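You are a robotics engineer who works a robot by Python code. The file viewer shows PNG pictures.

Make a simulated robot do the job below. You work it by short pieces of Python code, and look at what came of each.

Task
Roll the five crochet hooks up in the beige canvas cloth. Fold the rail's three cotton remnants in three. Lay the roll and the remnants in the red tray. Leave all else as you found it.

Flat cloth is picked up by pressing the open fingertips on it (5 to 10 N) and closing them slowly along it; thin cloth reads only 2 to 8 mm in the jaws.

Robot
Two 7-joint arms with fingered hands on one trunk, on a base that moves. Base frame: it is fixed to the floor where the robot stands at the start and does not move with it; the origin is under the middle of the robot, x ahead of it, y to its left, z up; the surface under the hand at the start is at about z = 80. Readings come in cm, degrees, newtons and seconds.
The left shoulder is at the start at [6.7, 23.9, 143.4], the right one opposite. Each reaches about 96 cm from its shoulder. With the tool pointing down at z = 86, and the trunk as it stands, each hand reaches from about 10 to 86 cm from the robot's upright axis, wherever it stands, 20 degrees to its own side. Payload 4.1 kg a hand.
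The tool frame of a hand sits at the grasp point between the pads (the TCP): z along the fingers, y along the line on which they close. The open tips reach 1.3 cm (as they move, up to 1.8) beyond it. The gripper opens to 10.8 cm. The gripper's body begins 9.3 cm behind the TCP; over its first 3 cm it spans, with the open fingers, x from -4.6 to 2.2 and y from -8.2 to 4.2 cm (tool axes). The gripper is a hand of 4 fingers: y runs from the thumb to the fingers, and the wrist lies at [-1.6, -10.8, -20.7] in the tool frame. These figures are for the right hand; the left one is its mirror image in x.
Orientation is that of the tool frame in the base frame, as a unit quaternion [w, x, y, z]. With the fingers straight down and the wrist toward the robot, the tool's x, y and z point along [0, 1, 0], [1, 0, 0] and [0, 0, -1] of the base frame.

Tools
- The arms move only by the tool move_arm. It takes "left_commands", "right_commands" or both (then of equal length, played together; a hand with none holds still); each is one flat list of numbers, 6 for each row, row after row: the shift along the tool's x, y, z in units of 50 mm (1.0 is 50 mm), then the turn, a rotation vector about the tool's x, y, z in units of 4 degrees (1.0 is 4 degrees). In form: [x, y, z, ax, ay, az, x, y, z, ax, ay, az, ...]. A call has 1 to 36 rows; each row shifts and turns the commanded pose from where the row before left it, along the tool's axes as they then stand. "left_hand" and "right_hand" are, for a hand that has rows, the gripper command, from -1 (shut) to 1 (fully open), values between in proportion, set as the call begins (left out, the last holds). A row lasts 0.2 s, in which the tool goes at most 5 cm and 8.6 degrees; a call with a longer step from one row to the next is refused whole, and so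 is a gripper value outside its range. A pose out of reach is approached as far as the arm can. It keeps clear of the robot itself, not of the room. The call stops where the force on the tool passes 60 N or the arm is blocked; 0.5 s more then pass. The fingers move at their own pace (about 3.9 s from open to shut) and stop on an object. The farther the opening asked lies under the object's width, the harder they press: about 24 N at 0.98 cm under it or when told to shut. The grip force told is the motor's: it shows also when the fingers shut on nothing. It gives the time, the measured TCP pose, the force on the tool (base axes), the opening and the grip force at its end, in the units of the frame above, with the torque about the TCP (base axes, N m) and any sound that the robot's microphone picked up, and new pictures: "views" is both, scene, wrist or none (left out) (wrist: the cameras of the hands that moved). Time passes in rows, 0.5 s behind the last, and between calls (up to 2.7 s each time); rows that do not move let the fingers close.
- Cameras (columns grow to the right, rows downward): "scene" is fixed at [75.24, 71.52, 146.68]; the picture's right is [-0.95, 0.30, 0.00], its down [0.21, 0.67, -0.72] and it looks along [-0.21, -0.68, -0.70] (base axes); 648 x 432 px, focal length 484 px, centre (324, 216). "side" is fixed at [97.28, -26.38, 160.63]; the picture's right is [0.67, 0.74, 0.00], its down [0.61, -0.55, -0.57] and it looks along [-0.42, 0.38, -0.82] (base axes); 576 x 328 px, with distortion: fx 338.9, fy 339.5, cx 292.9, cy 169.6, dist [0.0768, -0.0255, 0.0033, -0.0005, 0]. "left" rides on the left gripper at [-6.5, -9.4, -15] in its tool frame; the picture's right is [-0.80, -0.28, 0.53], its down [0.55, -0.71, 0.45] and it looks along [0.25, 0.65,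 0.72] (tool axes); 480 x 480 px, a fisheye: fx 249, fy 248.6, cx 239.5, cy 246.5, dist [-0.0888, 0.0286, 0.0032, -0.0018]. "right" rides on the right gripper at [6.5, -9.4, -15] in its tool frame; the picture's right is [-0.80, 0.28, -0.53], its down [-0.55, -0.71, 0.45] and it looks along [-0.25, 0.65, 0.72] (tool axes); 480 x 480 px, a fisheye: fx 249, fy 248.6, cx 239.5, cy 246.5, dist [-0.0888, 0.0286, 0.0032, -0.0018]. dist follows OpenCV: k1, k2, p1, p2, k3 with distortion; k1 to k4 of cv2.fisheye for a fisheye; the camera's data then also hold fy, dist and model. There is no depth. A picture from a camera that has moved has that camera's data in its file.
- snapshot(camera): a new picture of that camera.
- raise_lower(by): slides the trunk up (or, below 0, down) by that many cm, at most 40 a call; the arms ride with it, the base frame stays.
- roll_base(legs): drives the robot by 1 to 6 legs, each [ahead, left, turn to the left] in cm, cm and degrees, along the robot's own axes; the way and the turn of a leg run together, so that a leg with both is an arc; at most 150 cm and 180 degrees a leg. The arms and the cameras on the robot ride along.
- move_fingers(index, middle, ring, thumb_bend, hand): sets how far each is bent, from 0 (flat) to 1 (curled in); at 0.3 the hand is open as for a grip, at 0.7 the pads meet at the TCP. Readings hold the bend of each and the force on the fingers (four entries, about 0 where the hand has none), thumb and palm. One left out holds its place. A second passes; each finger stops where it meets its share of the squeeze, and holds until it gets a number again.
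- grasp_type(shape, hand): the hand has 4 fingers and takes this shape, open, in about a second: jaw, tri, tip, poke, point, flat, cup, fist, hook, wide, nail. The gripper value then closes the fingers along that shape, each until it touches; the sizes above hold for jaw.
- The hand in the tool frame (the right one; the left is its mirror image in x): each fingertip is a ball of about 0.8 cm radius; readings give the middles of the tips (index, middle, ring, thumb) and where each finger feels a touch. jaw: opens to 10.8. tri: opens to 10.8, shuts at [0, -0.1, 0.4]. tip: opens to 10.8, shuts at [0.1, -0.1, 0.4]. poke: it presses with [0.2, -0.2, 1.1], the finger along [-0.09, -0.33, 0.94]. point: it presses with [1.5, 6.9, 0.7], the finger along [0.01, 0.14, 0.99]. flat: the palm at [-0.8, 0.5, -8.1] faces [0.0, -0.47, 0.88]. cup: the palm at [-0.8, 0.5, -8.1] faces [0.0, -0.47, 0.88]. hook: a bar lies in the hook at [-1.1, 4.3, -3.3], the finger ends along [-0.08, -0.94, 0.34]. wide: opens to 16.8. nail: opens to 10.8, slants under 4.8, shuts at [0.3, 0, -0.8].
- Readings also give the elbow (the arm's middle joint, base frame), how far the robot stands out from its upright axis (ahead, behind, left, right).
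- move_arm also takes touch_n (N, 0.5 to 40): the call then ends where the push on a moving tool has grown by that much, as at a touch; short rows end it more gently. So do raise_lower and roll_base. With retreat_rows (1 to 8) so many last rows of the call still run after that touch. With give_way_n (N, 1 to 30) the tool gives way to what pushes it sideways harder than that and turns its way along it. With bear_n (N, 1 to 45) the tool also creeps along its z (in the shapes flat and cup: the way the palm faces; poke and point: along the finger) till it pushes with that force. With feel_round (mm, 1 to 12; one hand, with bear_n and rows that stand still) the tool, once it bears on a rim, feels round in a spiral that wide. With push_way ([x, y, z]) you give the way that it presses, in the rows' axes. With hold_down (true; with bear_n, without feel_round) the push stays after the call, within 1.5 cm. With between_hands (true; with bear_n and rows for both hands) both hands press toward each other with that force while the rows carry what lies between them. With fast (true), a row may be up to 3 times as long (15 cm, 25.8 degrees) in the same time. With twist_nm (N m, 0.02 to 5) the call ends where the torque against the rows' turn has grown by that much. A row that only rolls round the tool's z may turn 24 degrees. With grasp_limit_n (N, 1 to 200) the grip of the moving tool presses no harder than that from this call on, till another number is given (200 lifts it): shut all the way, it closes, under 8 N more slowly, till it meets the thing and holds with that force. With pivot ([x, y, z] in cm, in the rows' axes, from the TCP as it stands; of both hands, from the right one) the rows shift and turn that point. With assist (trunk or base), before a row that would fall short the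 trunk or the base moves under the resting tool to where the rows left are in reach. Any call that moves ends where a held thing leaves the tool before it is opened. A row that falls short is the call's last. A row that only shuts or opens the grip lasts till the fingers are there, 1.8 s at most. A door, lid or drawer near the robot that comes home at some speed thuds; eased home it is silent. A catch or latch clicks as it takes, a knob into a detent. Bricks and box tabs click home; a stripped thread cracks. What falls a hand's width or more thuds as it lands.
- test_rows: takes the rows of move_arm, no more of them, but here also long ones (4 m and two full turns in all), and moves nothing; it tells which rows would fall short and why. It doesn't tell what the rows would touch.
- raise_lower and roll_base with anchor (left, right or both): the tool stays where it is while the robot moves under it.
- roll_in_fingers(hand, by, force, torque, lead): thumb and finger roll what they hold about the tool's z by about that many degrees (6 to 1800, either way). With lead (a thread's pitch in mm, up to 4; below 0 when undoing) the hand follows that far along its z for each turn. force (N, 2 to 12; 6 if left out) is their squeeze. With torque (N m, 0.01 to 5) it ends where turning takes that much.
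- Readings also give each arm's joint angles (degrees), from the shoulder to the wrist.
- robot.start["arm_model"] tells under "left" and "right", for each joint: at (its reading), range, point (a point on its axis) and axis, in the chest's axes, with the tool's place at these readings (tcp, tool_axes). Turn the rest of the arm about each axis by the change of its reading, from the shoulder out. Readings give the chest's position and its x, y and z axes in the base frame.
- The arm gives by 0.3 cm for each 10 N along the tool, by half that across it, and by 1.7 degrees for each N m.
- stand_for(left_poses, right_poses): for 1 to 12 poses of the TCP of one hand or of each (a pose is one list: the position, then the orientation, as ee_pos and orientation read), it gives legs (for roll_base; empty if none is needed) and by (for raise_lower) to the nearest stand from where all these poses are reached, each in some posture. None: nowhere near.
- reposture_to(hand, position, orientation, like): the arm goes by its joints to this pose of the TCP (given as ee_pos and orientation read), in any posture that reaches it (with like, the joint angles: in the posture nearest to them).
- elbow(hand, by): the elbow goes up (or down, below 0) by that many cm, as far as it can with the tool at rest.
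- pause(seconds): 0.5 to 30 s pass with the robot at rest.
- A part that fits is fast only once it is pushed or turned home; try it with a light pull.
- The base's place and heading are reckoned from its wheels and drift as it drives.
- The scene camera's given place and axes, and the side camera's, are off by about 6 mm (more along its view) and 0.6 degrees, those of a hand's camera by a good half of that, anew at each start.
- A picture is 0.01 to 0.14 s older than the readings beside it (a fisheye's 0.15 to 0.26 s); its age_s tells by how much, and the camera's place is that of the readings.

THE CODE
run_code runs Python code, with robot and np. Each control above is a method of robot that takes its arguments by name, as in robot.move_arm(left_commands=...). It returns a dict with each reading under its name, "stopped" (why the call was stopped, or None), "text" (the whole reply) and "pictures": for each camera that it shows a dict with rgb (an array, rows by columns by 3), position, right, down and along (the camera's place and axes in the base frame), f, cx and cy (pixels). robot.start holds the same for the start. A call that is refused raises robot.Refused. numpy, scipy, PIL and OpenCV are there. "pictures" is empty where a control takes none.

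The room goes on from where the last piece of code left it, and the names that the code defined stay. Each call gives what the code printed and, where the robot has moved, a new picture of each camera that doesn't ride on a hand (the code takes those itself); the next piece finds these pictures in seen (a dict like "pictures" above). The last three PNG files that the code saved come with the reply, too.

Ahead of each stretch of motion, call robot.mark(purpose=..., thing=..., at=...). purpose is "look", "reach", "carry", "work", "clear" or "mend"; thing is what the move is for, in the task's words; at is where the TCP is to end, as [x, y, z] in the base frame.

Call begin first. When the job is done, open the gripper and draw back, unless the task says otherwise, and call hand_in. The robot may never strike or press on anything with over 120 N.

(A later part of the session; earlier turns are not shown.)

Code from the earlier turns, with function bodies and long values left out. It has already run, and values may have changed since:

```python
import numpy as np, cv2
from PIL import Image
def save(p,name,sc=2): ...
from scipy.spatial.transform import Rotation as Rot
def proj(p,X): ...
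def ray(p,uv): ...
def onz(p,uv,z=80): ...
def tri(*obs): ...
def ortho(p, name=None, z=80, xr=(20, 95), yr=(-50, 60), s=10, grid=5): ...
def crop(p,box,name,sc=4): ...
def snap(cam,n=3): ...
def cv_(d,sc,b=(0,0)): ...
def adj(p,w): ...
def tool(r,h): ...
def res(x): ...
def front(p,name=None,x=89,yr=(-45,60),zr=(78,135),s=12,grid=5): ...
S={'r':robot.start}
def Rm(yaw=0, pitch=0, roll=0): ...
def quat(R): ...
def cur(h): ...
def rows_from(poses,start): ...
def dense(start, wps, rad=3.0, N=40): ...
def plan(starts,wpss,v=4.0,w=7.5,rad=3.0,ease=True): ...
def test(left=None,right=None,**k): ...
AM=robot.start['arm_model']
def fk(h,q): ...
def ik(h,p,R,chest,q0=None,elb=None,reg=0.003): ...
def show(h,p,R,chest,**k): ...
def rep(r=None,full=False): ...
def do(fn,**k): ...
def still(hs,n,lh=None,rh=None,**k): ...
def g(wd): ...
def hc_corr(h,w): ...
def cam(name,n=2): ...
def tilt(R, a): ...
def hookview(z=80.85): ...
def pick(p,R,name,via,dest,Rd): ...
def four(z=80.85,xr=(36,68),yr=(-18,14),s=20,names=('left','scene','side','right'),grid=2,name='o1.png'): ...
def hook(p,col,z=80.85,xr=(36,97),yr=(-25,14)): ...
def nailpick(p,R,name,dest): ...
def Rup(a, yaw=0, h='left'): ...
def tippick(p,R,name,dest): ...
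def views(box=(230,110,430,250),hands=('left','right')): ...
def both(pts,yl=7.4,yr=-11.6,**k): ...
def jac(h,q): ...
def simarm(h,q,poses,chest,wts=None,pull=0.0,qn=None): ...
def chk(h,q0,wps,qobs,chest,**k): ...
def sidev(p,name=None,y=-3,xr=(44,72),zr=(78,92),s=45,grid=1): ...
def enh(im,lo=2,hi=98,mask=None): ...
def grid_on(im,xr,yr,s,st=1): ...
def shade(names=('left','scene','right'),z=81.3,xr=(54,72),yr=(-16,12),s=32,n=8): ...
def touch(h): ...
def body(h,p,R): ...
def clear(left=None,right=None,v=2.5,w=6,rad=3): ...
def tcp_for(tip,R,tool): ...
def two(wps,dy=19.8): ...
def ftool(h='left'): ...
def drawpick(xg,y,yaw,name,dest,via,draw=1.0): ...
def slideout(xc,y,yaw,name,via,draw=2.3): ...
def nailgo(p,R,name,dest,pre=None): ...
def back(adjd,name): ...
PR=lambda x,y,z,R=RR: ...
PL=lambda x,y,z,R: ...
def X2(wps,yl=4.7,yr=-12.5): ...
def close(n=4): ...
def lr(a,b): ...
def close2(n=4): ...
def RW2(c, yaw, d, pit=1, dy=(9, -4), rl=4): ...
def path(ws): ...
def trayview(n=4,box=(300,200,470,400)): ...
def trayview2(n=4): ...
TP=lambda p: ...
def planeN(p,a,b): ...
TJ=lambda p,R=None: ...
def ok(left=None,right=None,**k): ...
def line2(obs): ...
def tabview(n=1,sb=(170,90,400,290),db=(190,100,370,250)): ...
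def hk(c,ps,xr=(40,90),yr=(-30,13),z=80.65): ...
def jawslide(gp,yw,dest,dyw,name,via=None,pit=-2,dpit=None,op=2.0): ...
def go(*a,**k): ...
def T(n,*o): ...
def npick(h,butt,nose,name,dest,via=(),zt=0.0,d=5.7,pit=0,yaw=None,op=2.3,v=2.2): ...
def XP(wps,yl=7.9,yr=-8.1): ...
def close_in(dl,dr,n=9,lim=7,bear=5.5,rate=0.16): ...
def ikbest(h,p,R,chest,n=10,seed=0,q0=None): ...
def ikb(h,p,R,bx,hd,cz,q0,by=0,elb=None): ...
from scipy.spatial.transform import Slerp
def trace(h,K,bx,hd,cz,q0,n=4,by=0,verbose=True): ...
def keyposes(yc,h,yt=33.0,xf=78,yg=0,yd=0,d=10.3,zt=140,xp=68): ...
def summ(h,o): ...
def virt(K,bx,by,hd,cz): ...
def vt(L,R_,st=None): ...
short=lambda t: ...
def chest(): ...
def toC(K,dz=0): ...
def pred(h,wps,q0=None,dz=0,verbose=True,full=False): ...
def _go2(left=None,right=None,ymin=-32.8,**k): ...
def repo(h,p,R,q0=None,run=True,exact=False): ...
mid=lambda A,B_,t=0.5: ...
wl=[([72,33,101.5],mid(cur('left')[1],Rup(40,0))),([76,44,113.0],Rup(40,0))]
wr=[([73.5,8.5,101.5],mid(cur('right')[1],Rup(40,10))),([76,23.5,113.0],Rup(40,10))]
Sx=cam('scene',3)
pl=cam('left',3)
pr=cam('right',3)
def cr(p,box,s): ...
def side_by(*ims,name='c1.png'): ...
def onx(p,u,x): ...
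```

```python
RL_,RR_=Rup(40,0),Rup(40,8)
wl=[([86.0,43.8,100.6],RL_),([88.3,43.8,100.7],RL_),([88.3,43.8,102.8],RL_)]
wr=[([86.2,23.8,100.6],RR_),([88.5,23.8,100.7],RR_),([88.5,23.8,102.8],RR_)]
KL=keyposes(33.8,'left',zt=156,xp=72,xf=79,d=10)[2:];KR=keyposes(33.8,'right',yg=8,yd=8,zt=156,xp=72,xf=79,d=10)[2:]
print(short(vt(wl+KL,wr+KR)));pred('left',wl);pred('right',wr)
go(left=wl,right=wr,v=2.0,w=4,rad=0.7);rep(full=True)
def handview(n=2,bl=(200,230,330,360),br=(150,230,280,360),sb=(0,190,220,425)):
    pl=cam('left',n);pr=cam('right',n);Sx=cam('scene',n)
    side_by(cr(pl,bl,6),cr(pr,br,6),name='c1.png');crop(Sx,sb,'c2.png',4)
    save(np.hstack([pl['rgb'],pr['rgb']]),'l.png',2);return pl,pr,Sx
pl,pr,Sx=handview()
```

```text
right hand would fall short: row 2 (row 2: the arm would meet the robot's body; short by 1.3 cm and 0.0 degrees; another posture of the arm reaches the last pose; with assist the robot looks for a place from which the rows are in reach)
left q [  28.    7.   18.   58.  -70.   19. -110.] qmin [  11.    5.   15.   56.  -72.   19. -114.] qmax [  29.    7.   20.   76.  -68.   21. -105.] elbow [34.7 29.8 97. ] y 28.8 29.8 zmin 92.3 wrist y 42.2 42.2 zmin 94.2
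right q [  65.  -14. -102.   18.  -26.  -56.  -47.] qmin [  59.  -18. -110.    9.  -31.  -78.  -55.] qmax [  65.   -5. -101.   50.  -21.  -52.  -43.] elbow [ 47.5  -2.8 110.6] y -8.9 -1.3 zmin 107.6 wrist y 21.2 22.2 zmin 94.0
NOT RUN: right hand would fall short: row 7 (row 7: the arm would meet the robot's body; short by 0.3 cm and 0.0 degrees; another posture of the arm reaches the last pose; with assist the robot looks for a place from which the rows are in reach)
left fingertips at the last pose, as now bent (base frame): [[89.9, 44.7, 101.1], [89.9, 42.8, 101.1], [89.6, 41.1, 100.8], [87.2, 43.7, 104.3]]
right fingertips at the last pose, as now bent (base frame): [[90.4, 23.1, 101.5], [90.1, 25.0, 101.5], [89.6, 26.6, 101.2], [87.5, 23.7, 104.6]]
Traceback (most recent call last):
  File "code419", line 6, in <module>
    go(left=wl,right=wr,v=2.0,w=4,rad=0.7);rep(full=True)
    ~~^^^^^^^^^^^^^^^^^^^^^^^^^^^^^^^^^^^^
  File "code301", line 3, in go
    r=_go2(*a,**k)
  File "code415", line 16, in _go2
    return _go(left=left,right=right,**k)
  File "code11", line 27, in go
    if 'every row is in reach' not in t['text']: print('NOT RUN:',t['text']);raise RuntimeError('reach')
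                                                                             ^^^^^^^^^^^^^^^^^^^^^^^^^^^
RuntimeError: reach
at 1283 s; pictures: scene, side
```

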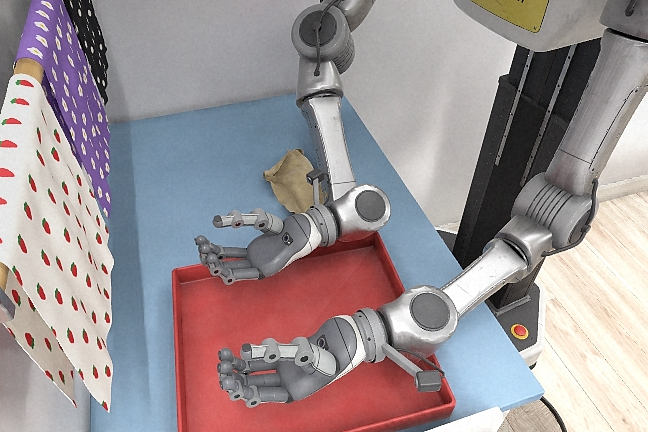

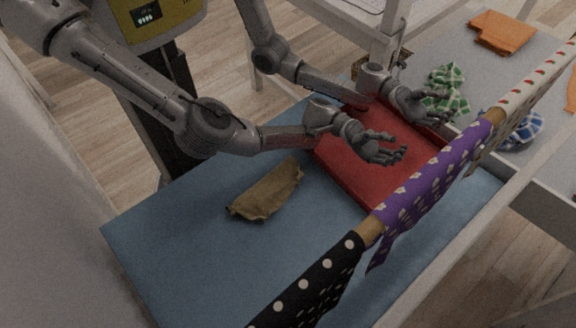

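```python
for yw in (11,13,15):
    RR_=Rup(40,yw)
    wr=[([86.2,23.8,100.6],RR_),([88.5,23.8,100.7],RR_),([88.5,23.8,102.8],RR_)]
    KR=keyposes(33.8,'right',yg=10,yd=8,zt=156,xp=72,xf=79,d=10)[2:]
    print(yw,short(vt(wl+KL,wr+KR)));pred('right',wr)
```

```text
11 every row is in reach
right q [  66.   -9. -102.   25.  -27.  -57.  -46.] qmin [  59.  -12. -104.   19.  -31.  -78.  -55.] qmax [  66.   -5. -101.   50.  -27.  -54.  -43.] elbow [ 49.4  -5.  111.1] y -9.1 -3.8 zmin 107.7 wrist y 21.0 21.1 zmin 94.0
13 every row is in reach
right q [  66.   -7. -102.   28.  -28.  -57.  -46.] qmin [  59.  -10. -104.   23.  -31.  -78.  -55.] qmax [  66.   -4. -101.   51.  -28.  -55.  -43.] elbow [ 50.3  -6.1 111.3] y -9.1 -5.2 zmin 107.7 wrist y 20.2 21.0 zmin 94.0
15 every row is in reach
right q [  67.   -5. -103.   31.  -30.  -56.  -45.] qmin [  59.   -7. -104.   27.  -31.  -78.  -55.] qmax [  67.   -4. -101.   51.  -30.  -55.  -42.] elbow [ 51.   -7.1 111.6] y -9.2 -6.3 zmin 107.7 wrist y 19.5 20.9 zmin 94.0
at 1283 s; pictures: scene, side
```

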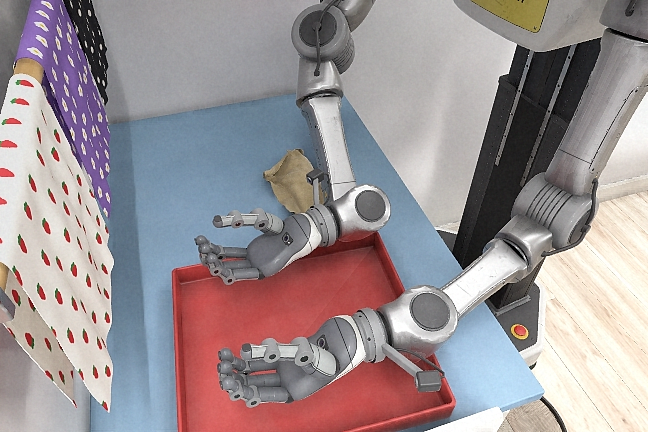

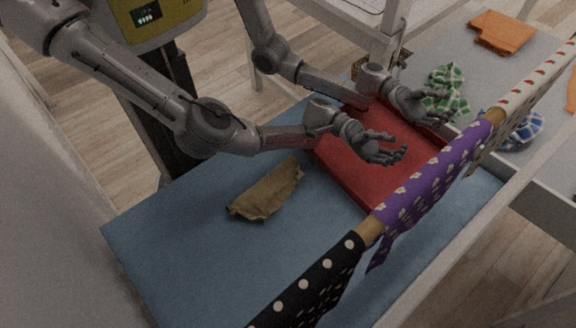

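```python
RR_=Rup(40,12)
wr=[([86.2,23.7,100.6],RR_),([88.6,23.7,100.7],RR_),([88.6,23.7,102.8],RR_)]
go(left=wl,right=wr,v=2.0,w=4,rad=0.7);rep(full=True)
def handview(n=2,bl=(200,230,330,360),br=(150,230,280,360),sb=(0,190,220,425)):
    pl=cam('left',n);pr=cam('right',n);Sx=cam('scene',n)
    side_by(cr(pl,bl,6),cr(pr,br,6),name='c1.png');crop(Sx,sb,'c2.png',4)
    save(np.hstack([pl['rgb'],pr['rgb']]),'l.png',2);return pl,pr,Sx
pl,pr,Sx=handview()
```

```text
t 1286.1 stopped: None | base [9.9, -1.32, 7.1] chest [10.44, -1.16, 128.93] out [86.0, 29.0, 46.0, 32.0]
  left [ 88.32  43.86 102.44] F [3.8, 1.4, -3.4] w 2.35 gf 0.0 ff [0.0, 0.0, 0.0, 0.0, 0.1, 0.0] elb [34.2, 30.0, 96.7] q [27.3, 7.5, 16.6, 59.1, -69.2, 19.1, -109.8]
     tips [[89.94, 44.69, 101.09], [89.98, 42.89, 101.06], [89.63, 41.21, 100.83], [87.28, 43.7, 104.35]] tool [[-0.84, 2.07, 0.37], [0.96, 2.13, 0.39], [2.64, 2.09, -0.02], [0.17, -2.13, 0.43]] [0.6, 0.6, 0.61, 0.62]
  right [ 88.68  23.64 102.85] F [0.6, 0.2, -1.7] w 2.73 gf 0.0 ff [0.1, 0.0, 0.0, 0.0, 0.0, 0.0] elb [50.9, -6.5, 111.9] q [67.7, -6.5, -104.5, 31.6, -24.4, -59.8, -46.9]
     tips [[90.5, 23.07, 101.46], [90.1, 25.02, 101.46], [89.44, 26.5, 101.24], [87.55, 23.49, 104.66]] tool [[0.92, 2.14, 0.39], [-1.07, 2.14, 0.4], [-2.65, 2.08, -0.01], [-0.08, -2.12, 0.29]] [0.61, 0.6, 0.6, 0.6]
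at 1286 s; pictures: scene, side, c1.png, c2.png, l.png
```

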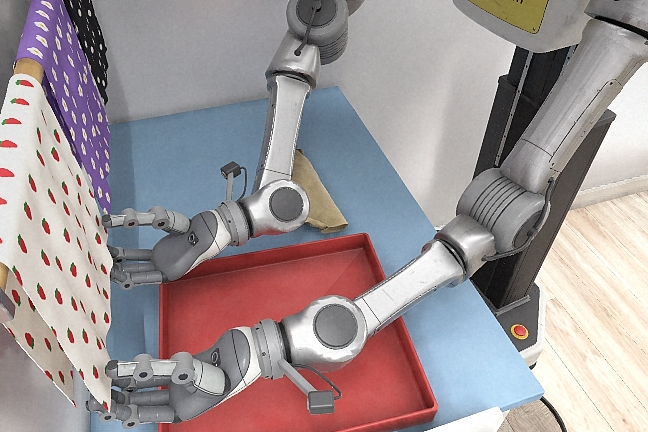

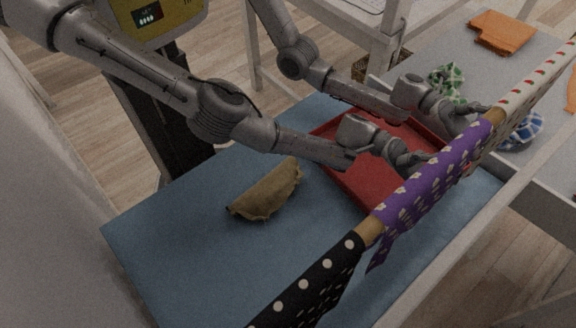

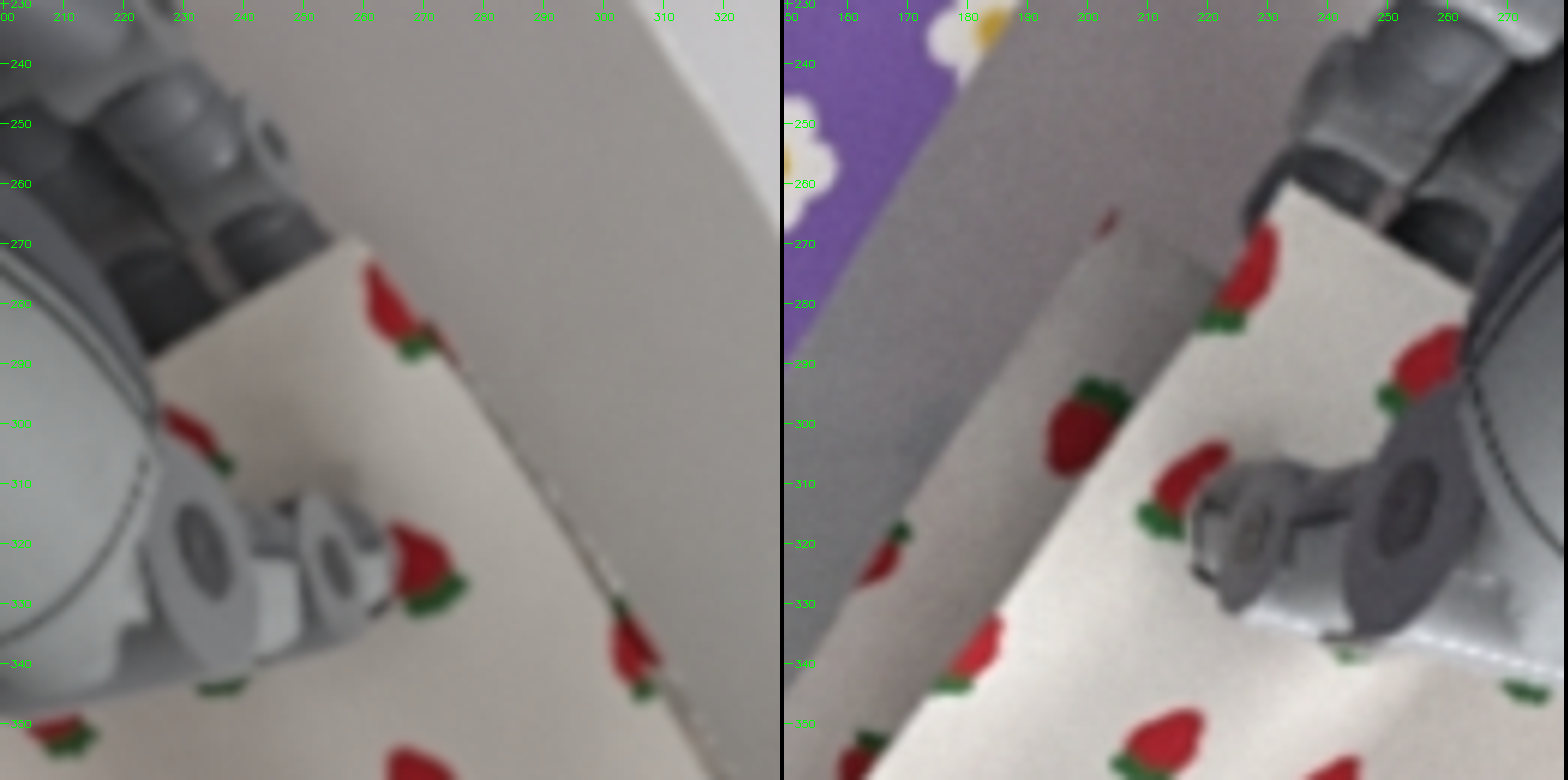

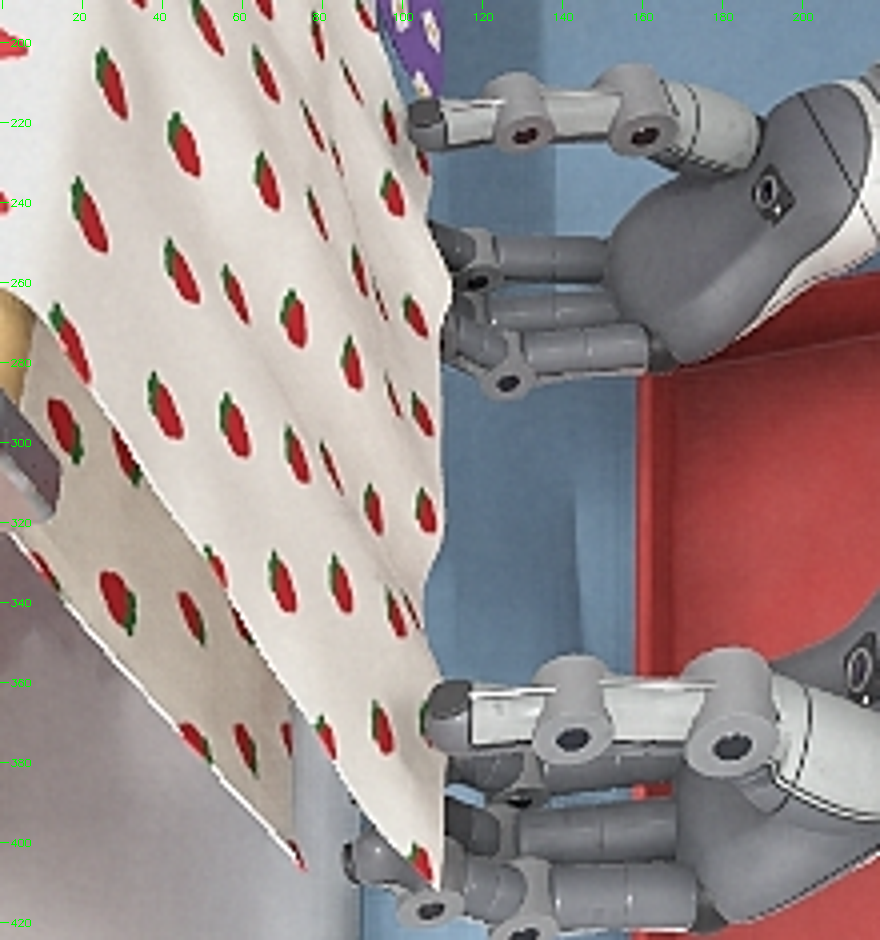

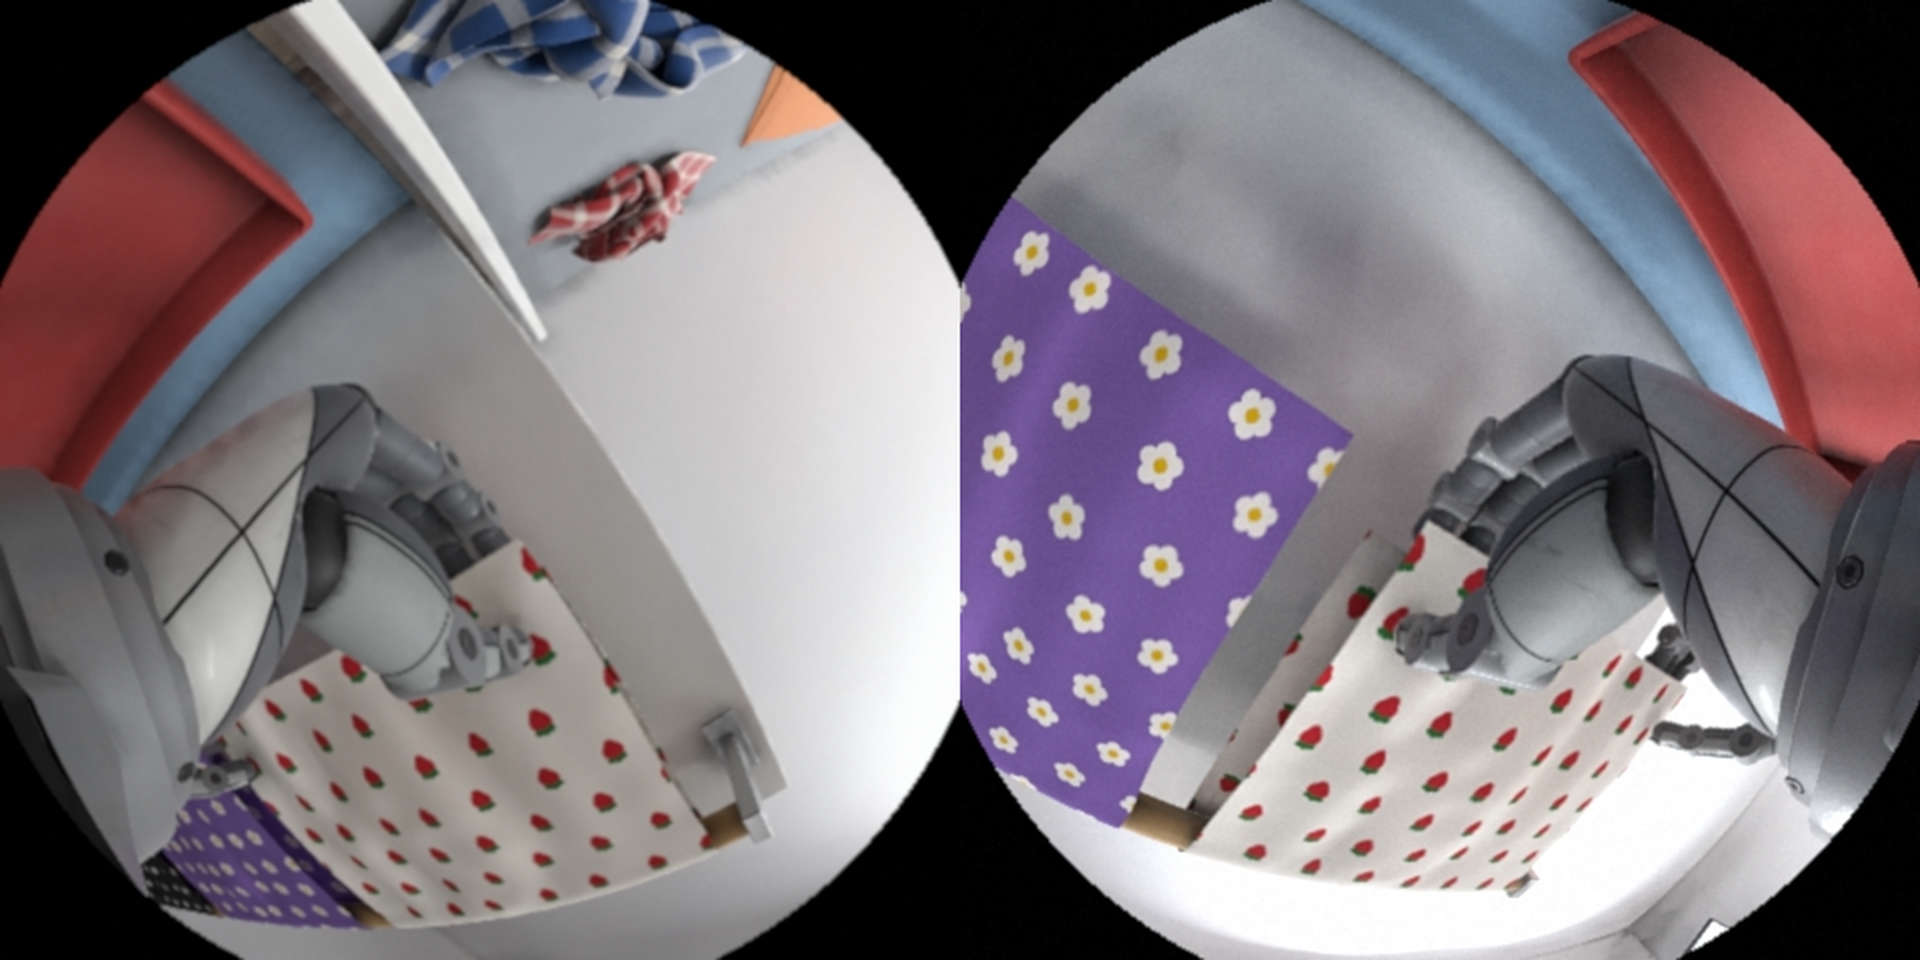

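```python
Sx=cam('scene',3);sd=cam('side',8)
for nm,u0,u in (('far right',(172.5,269),(158.3,283.5)),('near right',(378.5,231),(367,233.3)),('near left',(456,401),(438.5,408))): print(nm,onz(Sx,u0,83.6).round(1),onz(Sx,u,83.6).round(1))
crop(Sx,(280,150,560,432),'c1.png',4)
q=dict(sd);q['rgb']=np.clip((sd['rgb']/255.)**0.7*300,0,255).astype(np.uint8);crop(q,(250,20,480,220),'c2.png',5)
c,Z=chest()
for h in('left','right'):
    a,B_,pts=fk(h,np.array(S['r'][h+'_joint angles'],float));print(h,(Z.apply(pts)+c).round(1).tolist())
a,B_,pts=fk('left',np.array([9.4, 6.1, 14.9, 77.8, -72.0, 20.8, -104.1]));print((Z.apply(pts)+c).round(1).tolist())
```

```text
far right [83.6 14.8 83.6] [86.  17.2 83.6]
near right [47.7 17.3 83.6] [49.9 17.2 83.6]
near left [49.8 49.3 83.6] [52.5 49.5 83.6]
left [[15.0, 16.1, 128.9], [15.0, 23.5, 129.1], [20.0, 25.3, 118.9], [34.3, 30.2, 96.6], [44.2, 33.4, 92.8], [65.2, 42.4, 97.5], [70.7, 42.4, 97.8]]
right [[19.1, -16.7, 129.0], [22.0, -23.4, 130.3], [31.3, -18.9, 125.1], [51.1, -6.3, 111.8], [58.0, 0.0, 106.0], [65.7, 20.6, 98.1], [71.1, 21.7, 98.4]]
[[15.0, 16.1, 128.9], [14.4, 23.5, 128.9], [16.0, 24.9, 117.6], [22.8, 29.1, 91.9], [32.6, 32.9, 88.4], [53.3, 42.3, 93.9], [58.7, 42.3, 94.2]]
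at 1286 s; pictures: c1.png, c2.png
```

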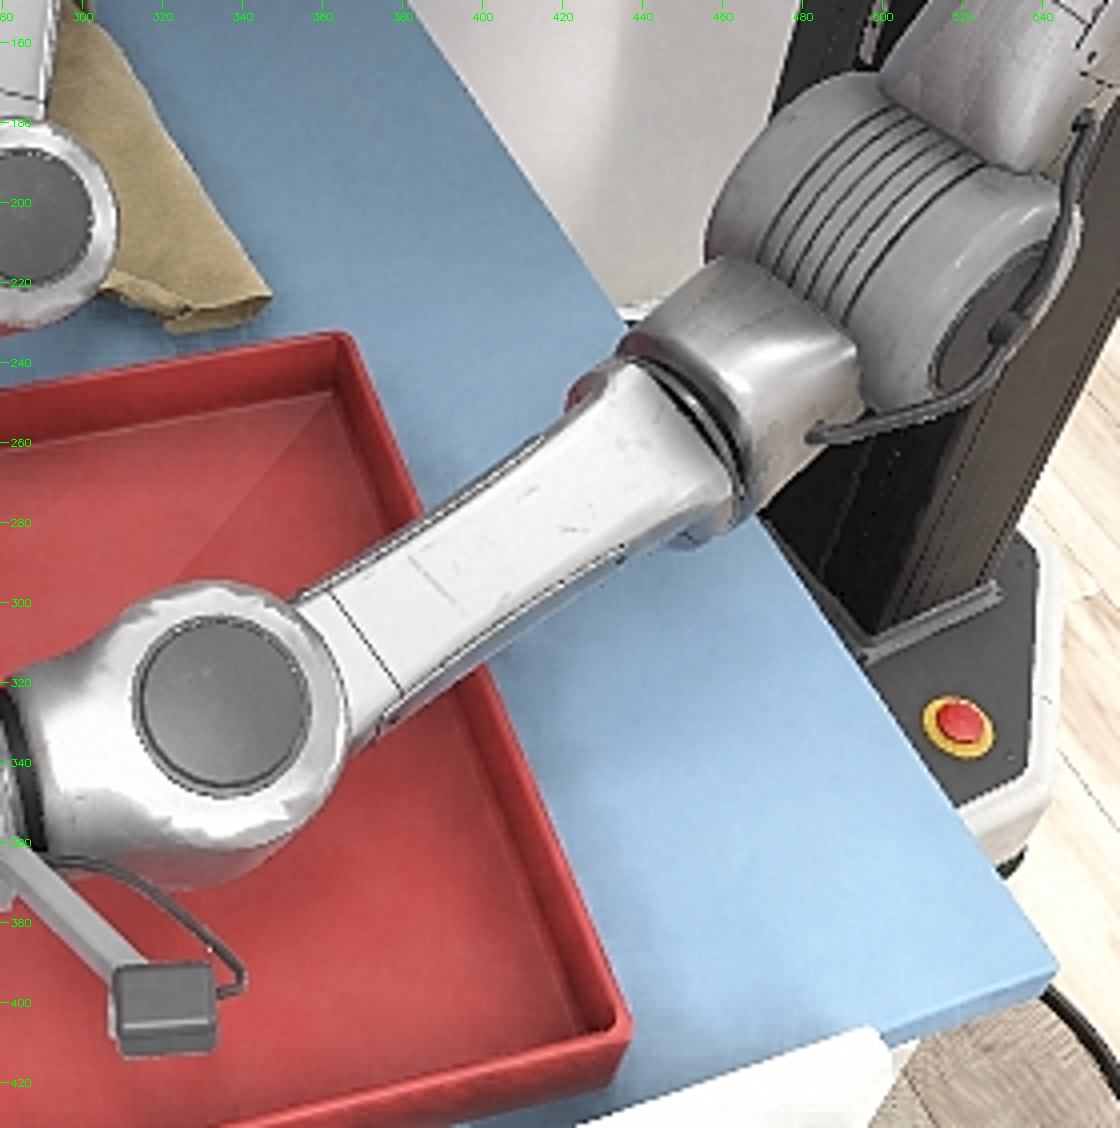

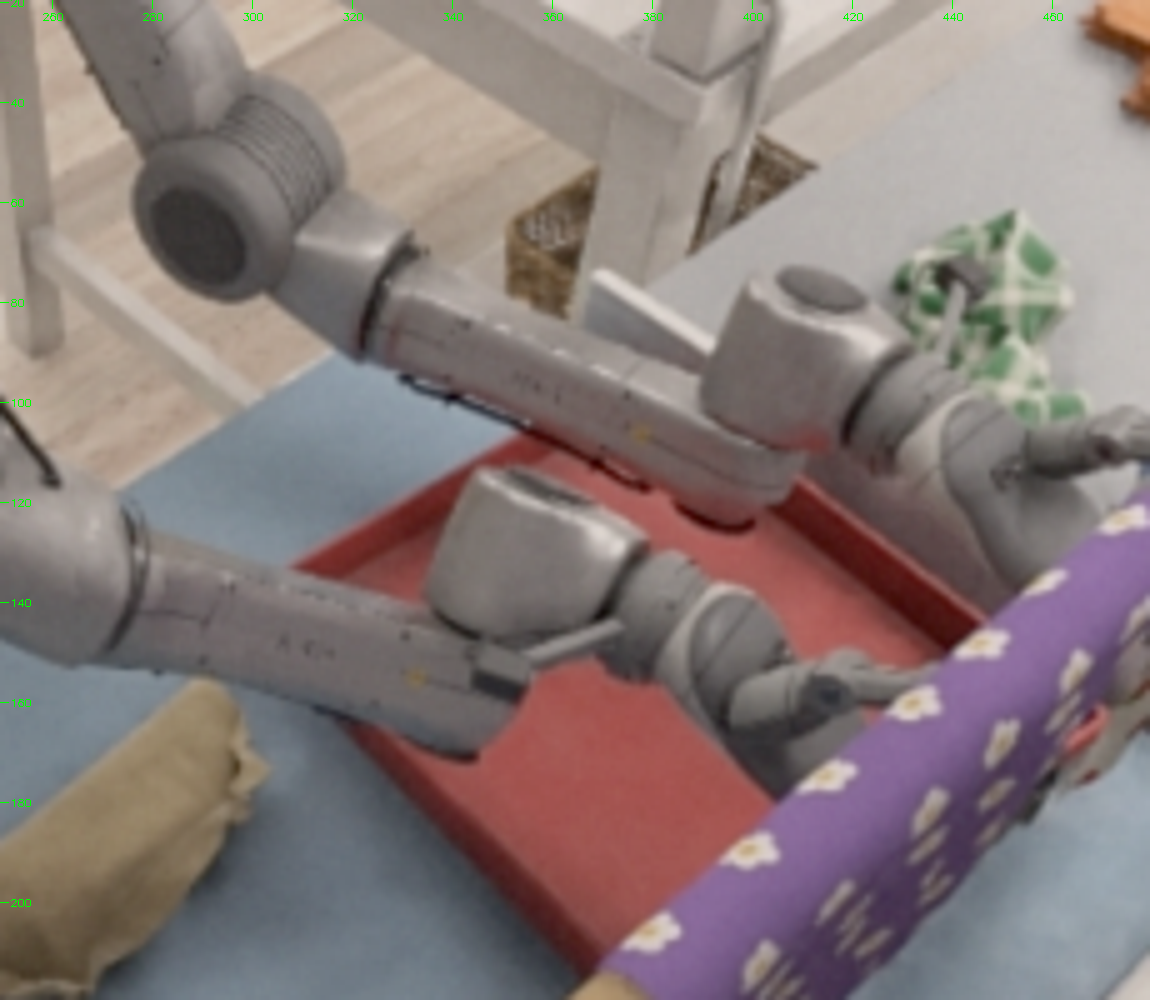

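```python
go(left=[([88.3,43.8,103.0],RL_)],right=[([88.65,23.7,103.0],RR_)],lh=-1,rh=-1,grasp_limit_n=12,v=0.3,hold=6);rep(full=True)
robot.mark(purpose='carry',thing='strawberry cotton remnant',at=[79,43.3,127])
go(left=[([85.5,43.7,103.6],Rup(39,0)),([82,43.7,105.2],Rup(37,0))],right=[([85.8,23.8,103.6],Rup(39,12)),([82.2,23.8,105.2],Rup(37,11))],v=1.5,w=3,rad=2);rep(full=True)
pl,pr,Sx=handview()
```

```text
t 1288.1 stopped: None | base [9.9, -1.32, 7.1] chest [10.43, -1.15, 128.93] out [85.0, 29.0, 46.0, 32.0]
  left [ 88.26  43.78 102.97] F [2.5, 1.1, -1.7] w 0.0 gf 11.2 ff [0.0, 0.0, 0.0, 0.0, 0.0, 0.0] elb [34.0, 30.1, 96.7] q [27.1, 7.6, 15.9, 60.2, -69.8, 18.0, -108.9]
     tips [[88.66, 44.82, 103.04], [88.87, 42.86, 102.96], [88.28, 40.99, 102.93], [88.23, 43.84, 103.82]] tool [[-1.04, 0.21, 0.35], [0.92, 0.4, 0.46], [2.79, 0.03, -0.01], [-0.06, -0.67, 0.52]] [0.7, 0.71, 0.72, 0.7]
  right [ 88.7   23.69 102.98] F [2.2, -0.4, -0.1] w 0.0 gf 11.6 ff [0.0, 0.0, 0.0, 0.0, 0.0, 0.0] elb [51.0, -6.6, 112.0] q [67.8, -6.2, -104.6, 31.9, -24.9, -59.6, -46.2]
     tips [[89.59, 22.89, 102.97], [89.11, 24.74, 103.29], [88.13, 26.36, 102.97], [88.46, 23.61, 103.93]] tool [[0.97, 0.45, 0.53], [-0.94, 0.17, 0.67], [-2.73, 0.02, -0.01], [0.02, -0.89, 0.42]] [0.7, 0.71, 0.72, 0.7]
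t 1290.9 stopped: None | base [9.9, -1.32, 7.1] chest [10.37, -1.09, 128.94] out [79.0, 29.0, 52.0, 31.0]
  left [ 81.98  43.81 105.1 ] F [2.3, 2.3, -3.0] w 0.0 gf 12.2 ff [0.1, 0.0, 0.1, 0.0, 0.0, 0.1] elb [25.6, 45.3, 99.7] q [17.3, 34.9, -15.2, 78.4, -84.1, -3.8, -57.9]
     tips [[82.39, 44.85, 105.14], [82.71, 42.78, 104.96], [81.98, 41.02, 105.08], [82.05, 43.88, 105.93]] tool [[-1.04, 0.21, 0.35], [1.03, 0.56, 0.5], [2.79, 0.03, -0.01], [-0.07, -0.62, 0.55]] [0.7, 0.7, 0.72, 0.7]
  right [ 82.17  23.83 105.17] F [0.1, 0.3, -1.0] w 0.0 gf 11.7 ff [0.0, 0.0, 0.1, 0.1, 0.0, 0.1] elb [53.2, -10.4, 112.6] q [67.4, 0.5, -98.0, 57.3, -23.2, -75.0, -59.6]
     tips [[83.06, 22.97, 105.09], [82.55, 24.87, 105.33], [81.66, 26.51, 105.14], [82.04, 23.71, 105.99]] tool [[1.01, 0.5, 0.52], [-0.95, 0.22, 0.55], [-2.73, 0.02, -0.01], [0.1, -0.74, 0.38]] [0.68, 0.71, 0.72, 0.7]
at 1291 s; pictures: scene, side, c1.png, c2.png, l.png
```

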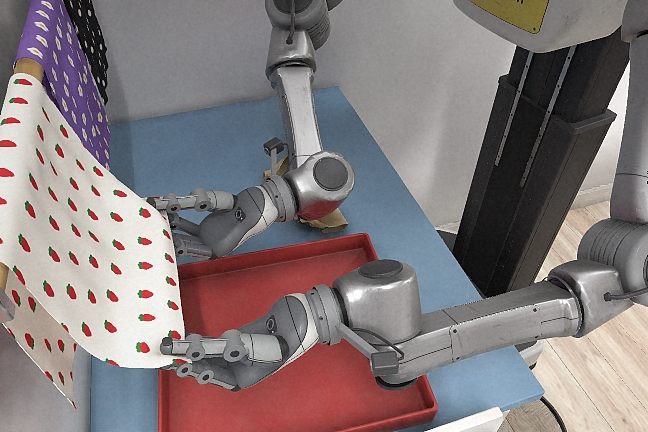

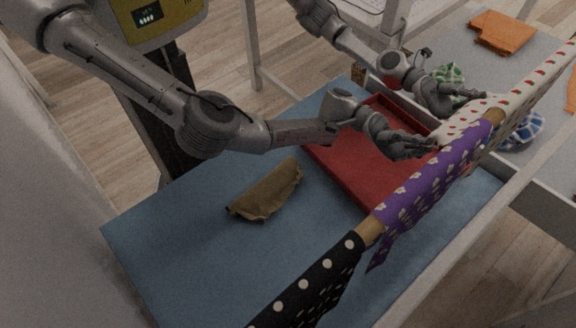

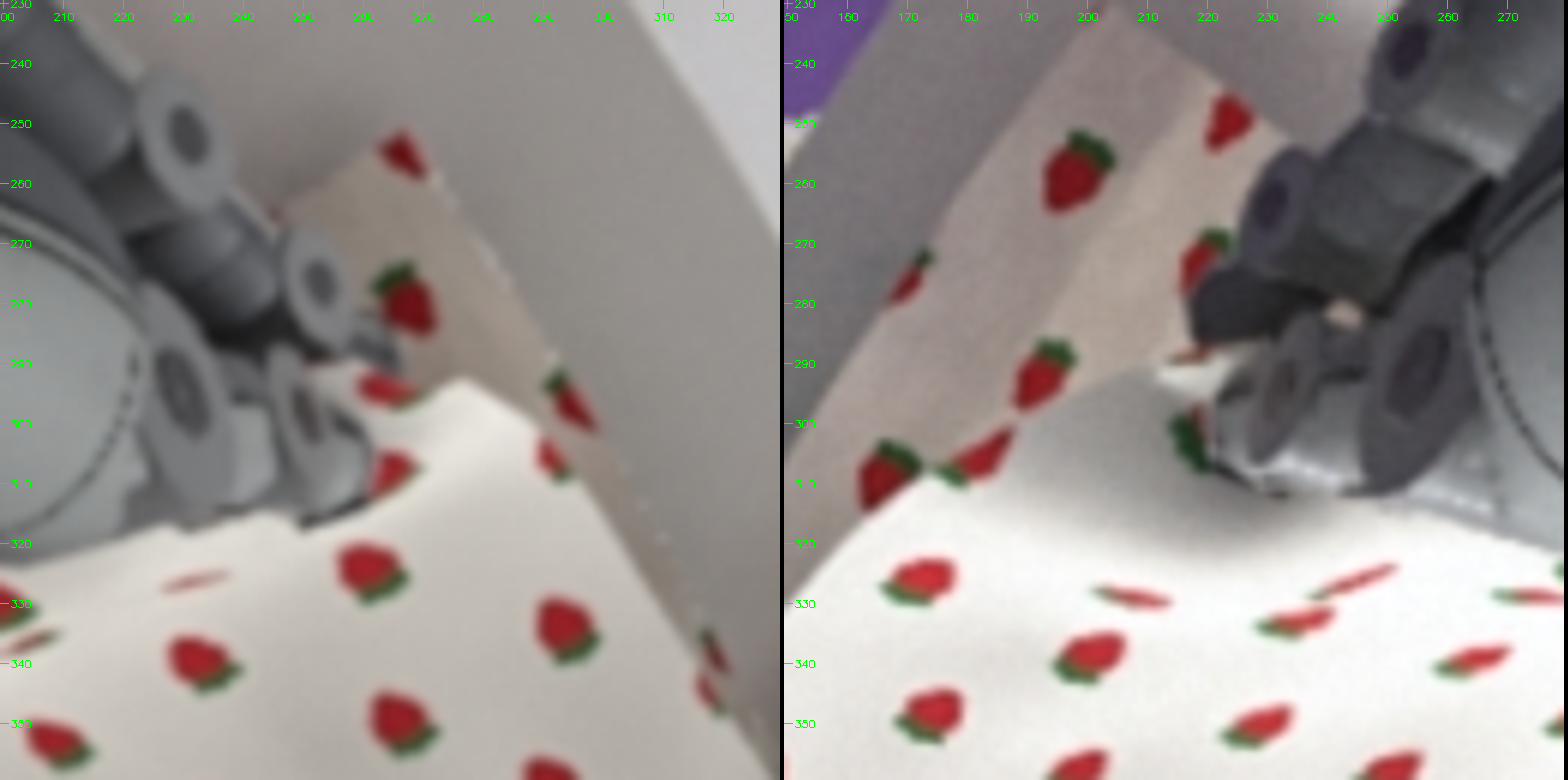

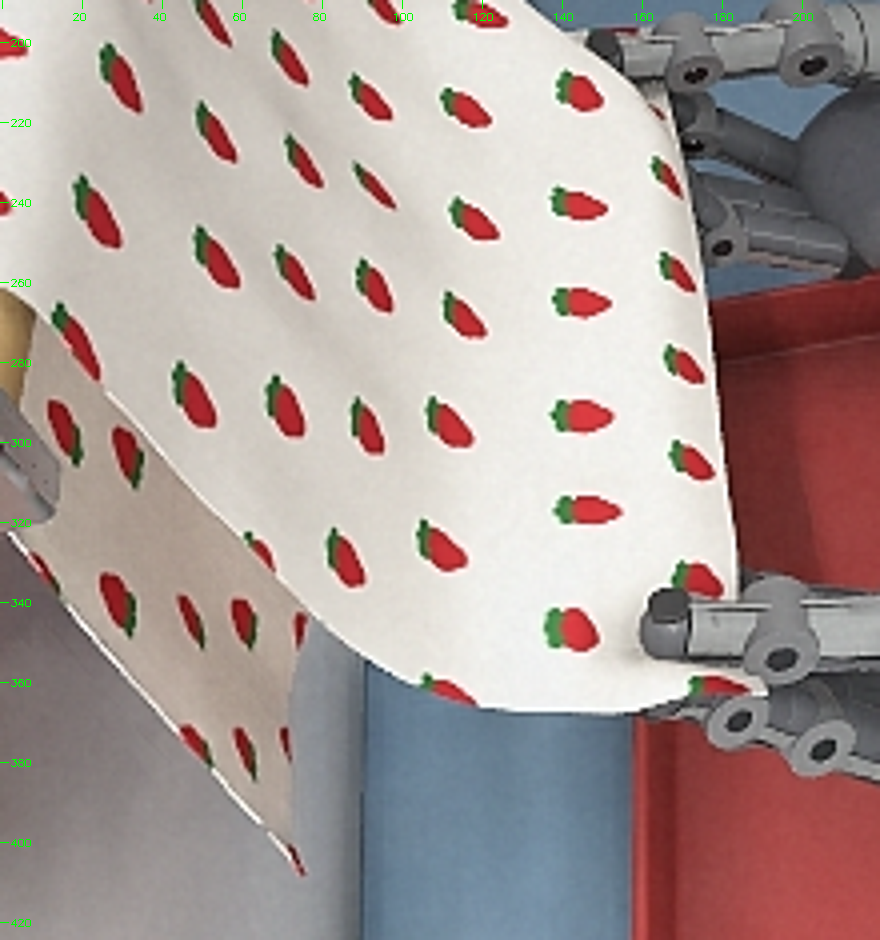

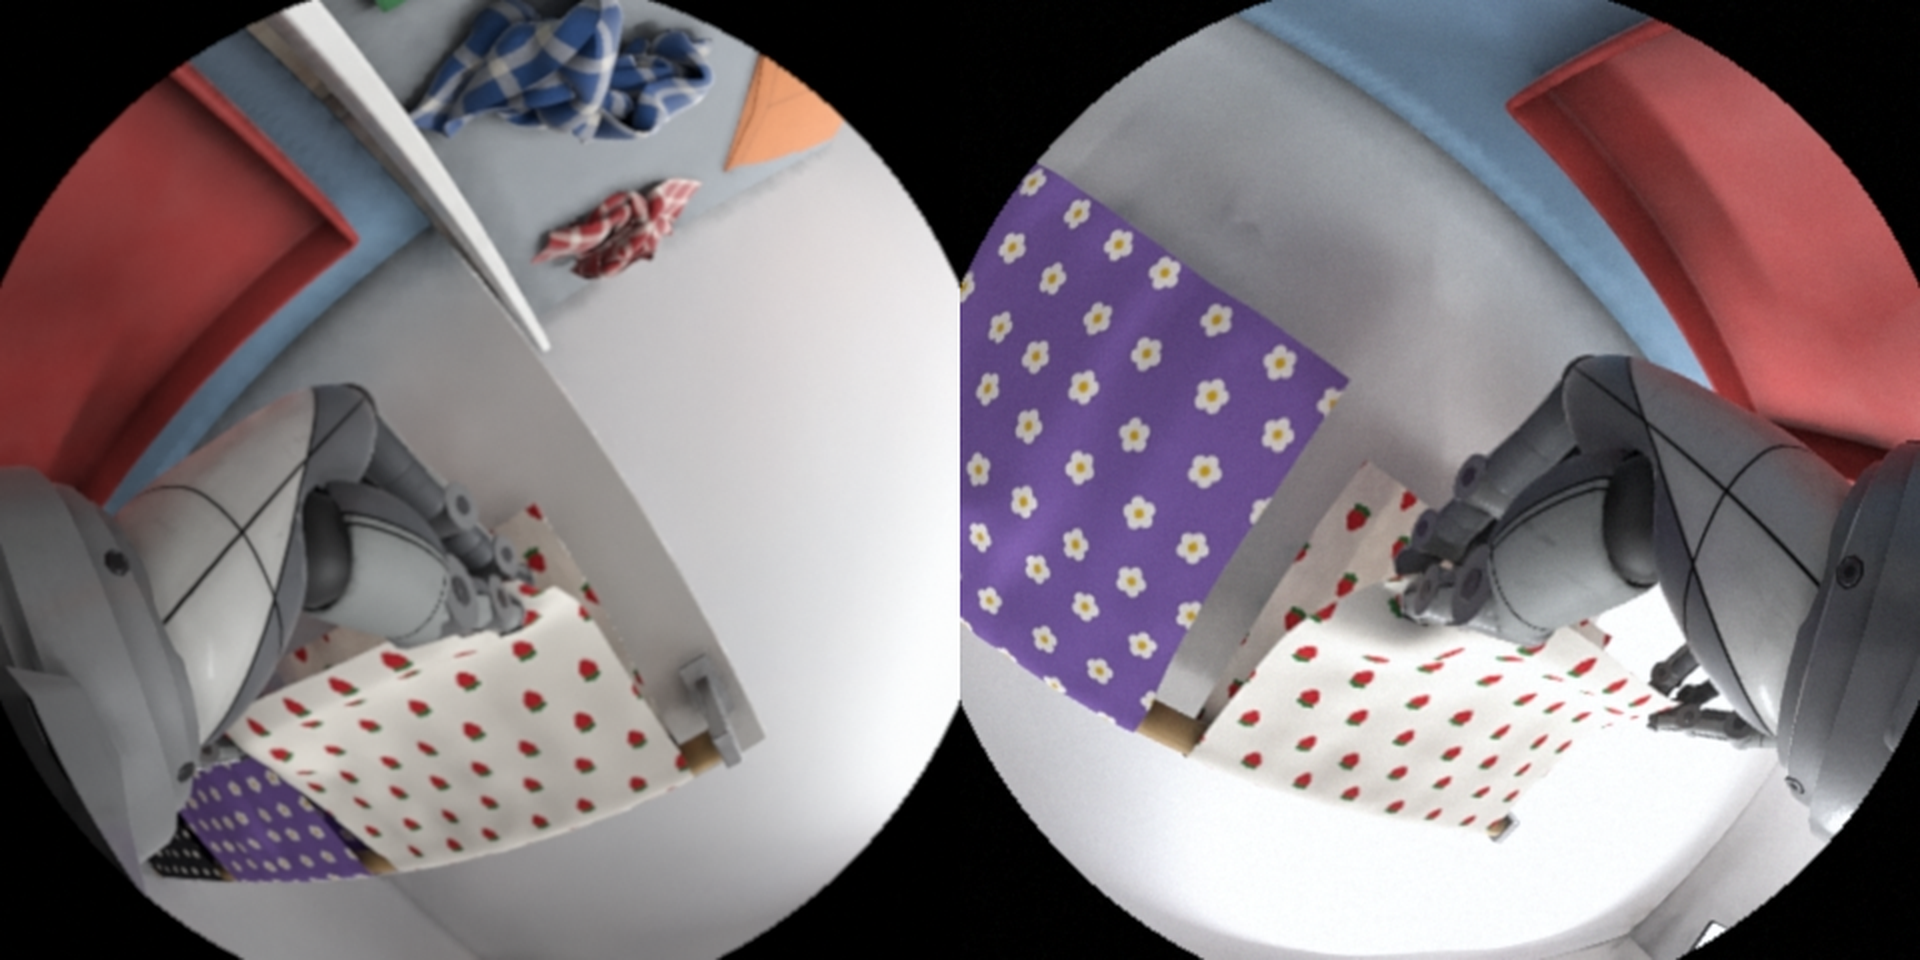

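```python
sd=cam('side',4)
print('divider near top',tri((Sx,(497,407.5)),(sd,(370,74))))
print('far top',onx(pl,(273,173),97.2).round(1))
def frames(h,q):
    m=AM[h];R=np.eye(3);t=np.zeros(3);P=[];A=[]
    for i in range(7):
        a=np.array(m['axis'][i]);p=np.array(m['point'][i]);P.append(R@p+t);A.append(R@a)
        Ri=Rot.from_rotvec(a/np.linalg.norm(a)*np.radians(q[i]-m['at'][i])).as_matrix();t=t+R@(p-Ri@p);R=R@Ri
    return np.array(P),np.array(A)
c,Z=chest()
for h in('left','right'):
    P,A=frames(h,np.array(S['r'][h+'_joint angles'],float));print(h,(Z.apply(P)+c)[3:].round(1).tolist(),Z.apply(A)[3:].round(2).tolist())
P,A=frames('left',np.array([9.4, 6.1, 14.9, 77.8, -72.0, 20.8, -104.1]));print(Z.apply(A)[5].round(2))
```

```text
divider near top (array([46.1 , 52.37, 85.43]), [0.08, 0.08])
far top [97.2 51.5 94.3]
left [[25.7, 45.5, 99.5], [36.3, 46.9, 96.7], [58.7, 42.2, 101.4], [64.2, 42.1, 101.5]] [[-0.07, -0.79, -0.61], [-1.0, 0.06, 0.03], [0.0, 0.53, -0.85], [-1.0, 0.0, -0.0]]
right [[53.4, -10.1, 112.6], [57.4, -1.7, 106.7], [59.1, 21.0, 101.4], [64.5, 22.1, 101.4]] [[0.29, 0.44, 0.85], [0.1, 0.87, -0.49], [-0.11, 0.5, 0.86], [0.98, 0.19, 0.01]]
[ 0.05 -0.24 -0.97]
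at 1294 s; pictures: none, as the robot has not moved
```

```python
rep()
def armclear(h,Q,dz=0):
    c,Z=chest();c=c+[0,0,dz];best=(99,None)
    for q in Q:
        P,A=frames(h,np.array(q,float));P=Z.apply(P)+c;A=Z.apply(A);s=1 if h=='left' else -1
        e=P[5]+s*6.8*A[5]
        pts=[(P[3],7.0),(P[3]+3*A[3],6.5),(P[3]-3*A[3],6.5),(P[5],5.0)]+[(P[4]+(e-P[4])*t,4.6) for t in np.linspace(0,1,6)]
        for p,r in pts:
            ds={'table':np.hypot(max(0,35.9-p[0]),max(0,p[2]-80)) if p[1]<51 else 99,
                'tray':np.linalg.norm([max(0,46-p[0]),max(0,14-p[1]),max(0,p[2]-83.7)]),
                'roll':np.linalg.norm([max(0,51-p[0],p[0]-63),max(0,-12-p[1],p[1]-13),max(0,p[2]-83.5)]),
                'divider':np.linalg.norm([max(0,40-p[0]),max(0,50.6-p[1],p[1]-53.5),max(0,p[2]-(87+max(0,p[0]-46)*0.15))]),
                'wall':p[1]+41.6}
            for k,d in ds.items():
                if d-r<best[0]: best=(round(d-r,1),k,p.round(0))
    return best
def chk(wl,wr):
    for h,w in(('left',wl),('right',wr)):
        if w: Q,E,Wr=pred(h,w,full=True);print('   arm clearance',armclear(h,Q))
    print(short(vt(wl,wr)))
def two(K,yawl=0,yawr=10,d=9.95):
    return [([x,y+d,z],Rup(a,yawl)) for x,y,z,a in K],[([x,y-d,z],Rup(a,yawr)) for x,y,z,a in K]
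print(armclear('left',[[9.4, 6.1, 14.9, 77.8, -72.0, 20.8, -104.1]]),armclear('left',[S['r']['left_joint angles']]))
wl,wr=two([(76,33.75,113,35),(73.5,33.75,126,30),(73,33.75,142,26),(72.5,33.75,156,24)])
chk(wl,wr)
l2,r2=two([(79,33.3,129,12),(79,33.3,125,10),(64,33.3,110,0),(79,33.3,96,-10),(64,33.3,85.5,-20)],yawr=8)
chk(wl+l2,wr+r2)
```

```text
t 1290.9 stopped: None | base [9.9, -1.32, 7.1] chest [10.37, -1.09, 128.94] out [79.0, 29.0, 52.0, 31.0]
  left [ 81.98  43.81 105.1 ] F [2.3, 2.3, -3.0] w 0.0 gf 12.2 ff [0.1, 0.0, 0.1, 0.0, 0.0, 0.1] elb [25.6, 45.3, 99.7] q [17.3, 34.9, -15.2, 78.4, -84.1, -3.8, -57.9]
  right [ 82.17  23.83 105.17] F [0.1, 0.3, -1.0] w 0.0 gf 11.7 ff [0.0, 0.0, 0.1, 0.1, 0.0, 0.1] elb [53.2, -10.4, 112.6] q [67.4, 0.5, -98.0, 57.3, -23.2, -75.0, -59.6]
(np.float64(-1.0), 'tray', array([54., 41., 87.])) (np.float64(3.7), 'divider', array([59., 46., 96.]))
left q [  82.   92.  -49.  120.   58.  -54. -121.] qmin [  18.   40.  -51.   82.  -69.  -54. -121.] qmax [ 82.  95. -22. 127.  58. -10. -67.] elbow [ 24.   59.2 141.6] y 47.8 61.3 zmin 101.1 wrist y 42.1 42.1 zmin 102.5
   arm clearance (np.float64(4.9), 'divider', array([58., 45., 96.]))
right q [ 105.    8.  -51.   87.   20. -105. -106.] qmin [  68.    1.  -97.   61.  -23. -105. -106.] qmax [105.   8. -51.  97.  20. -77. -61.] elbow [ 56.   -7.1 140.1] y -12.0 -7.1 zmin 112.9 wrist y 21.1 21.4 zmin 102.4
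   arm clearance (np.float64(8.2), 'tray', array([59., 18., 96.]))
every row is in reach
left q [  31.   72.  -74.  115.   16.  -43. -104.] qmin [  18.   40.  -74.   82.  -69.  -52. -119.] qmax [ 79.  95. -22. 135.  54. -10. -67.] elbow [ 23.7  59.3 118.2] y 47.8 61.8 zmin 101.1 wrist y 41.6 42.1 zmin 102.6
   arm clearance (np.float64(4.9), 'divider', array([58., 45., 96.]))
right q [ 50.  -3. -83.  81.  15. -88. -85.] qmin [  50.   -3.  -97.   61.  -23. -111. -105.] qmax [103.   8. -53. 101.  19. -77. -61.] elbow [ 47.2 -11.2 103.9] y -12.0 -7.4 zmin 103.9 wrist y 21.1 22.8 zmin 102.5
   arm clearance (np.float64(8.2), 'tray', array([59., 18., 97.]))
every row is in reach
at 1299 s; pictures: scene, side
```

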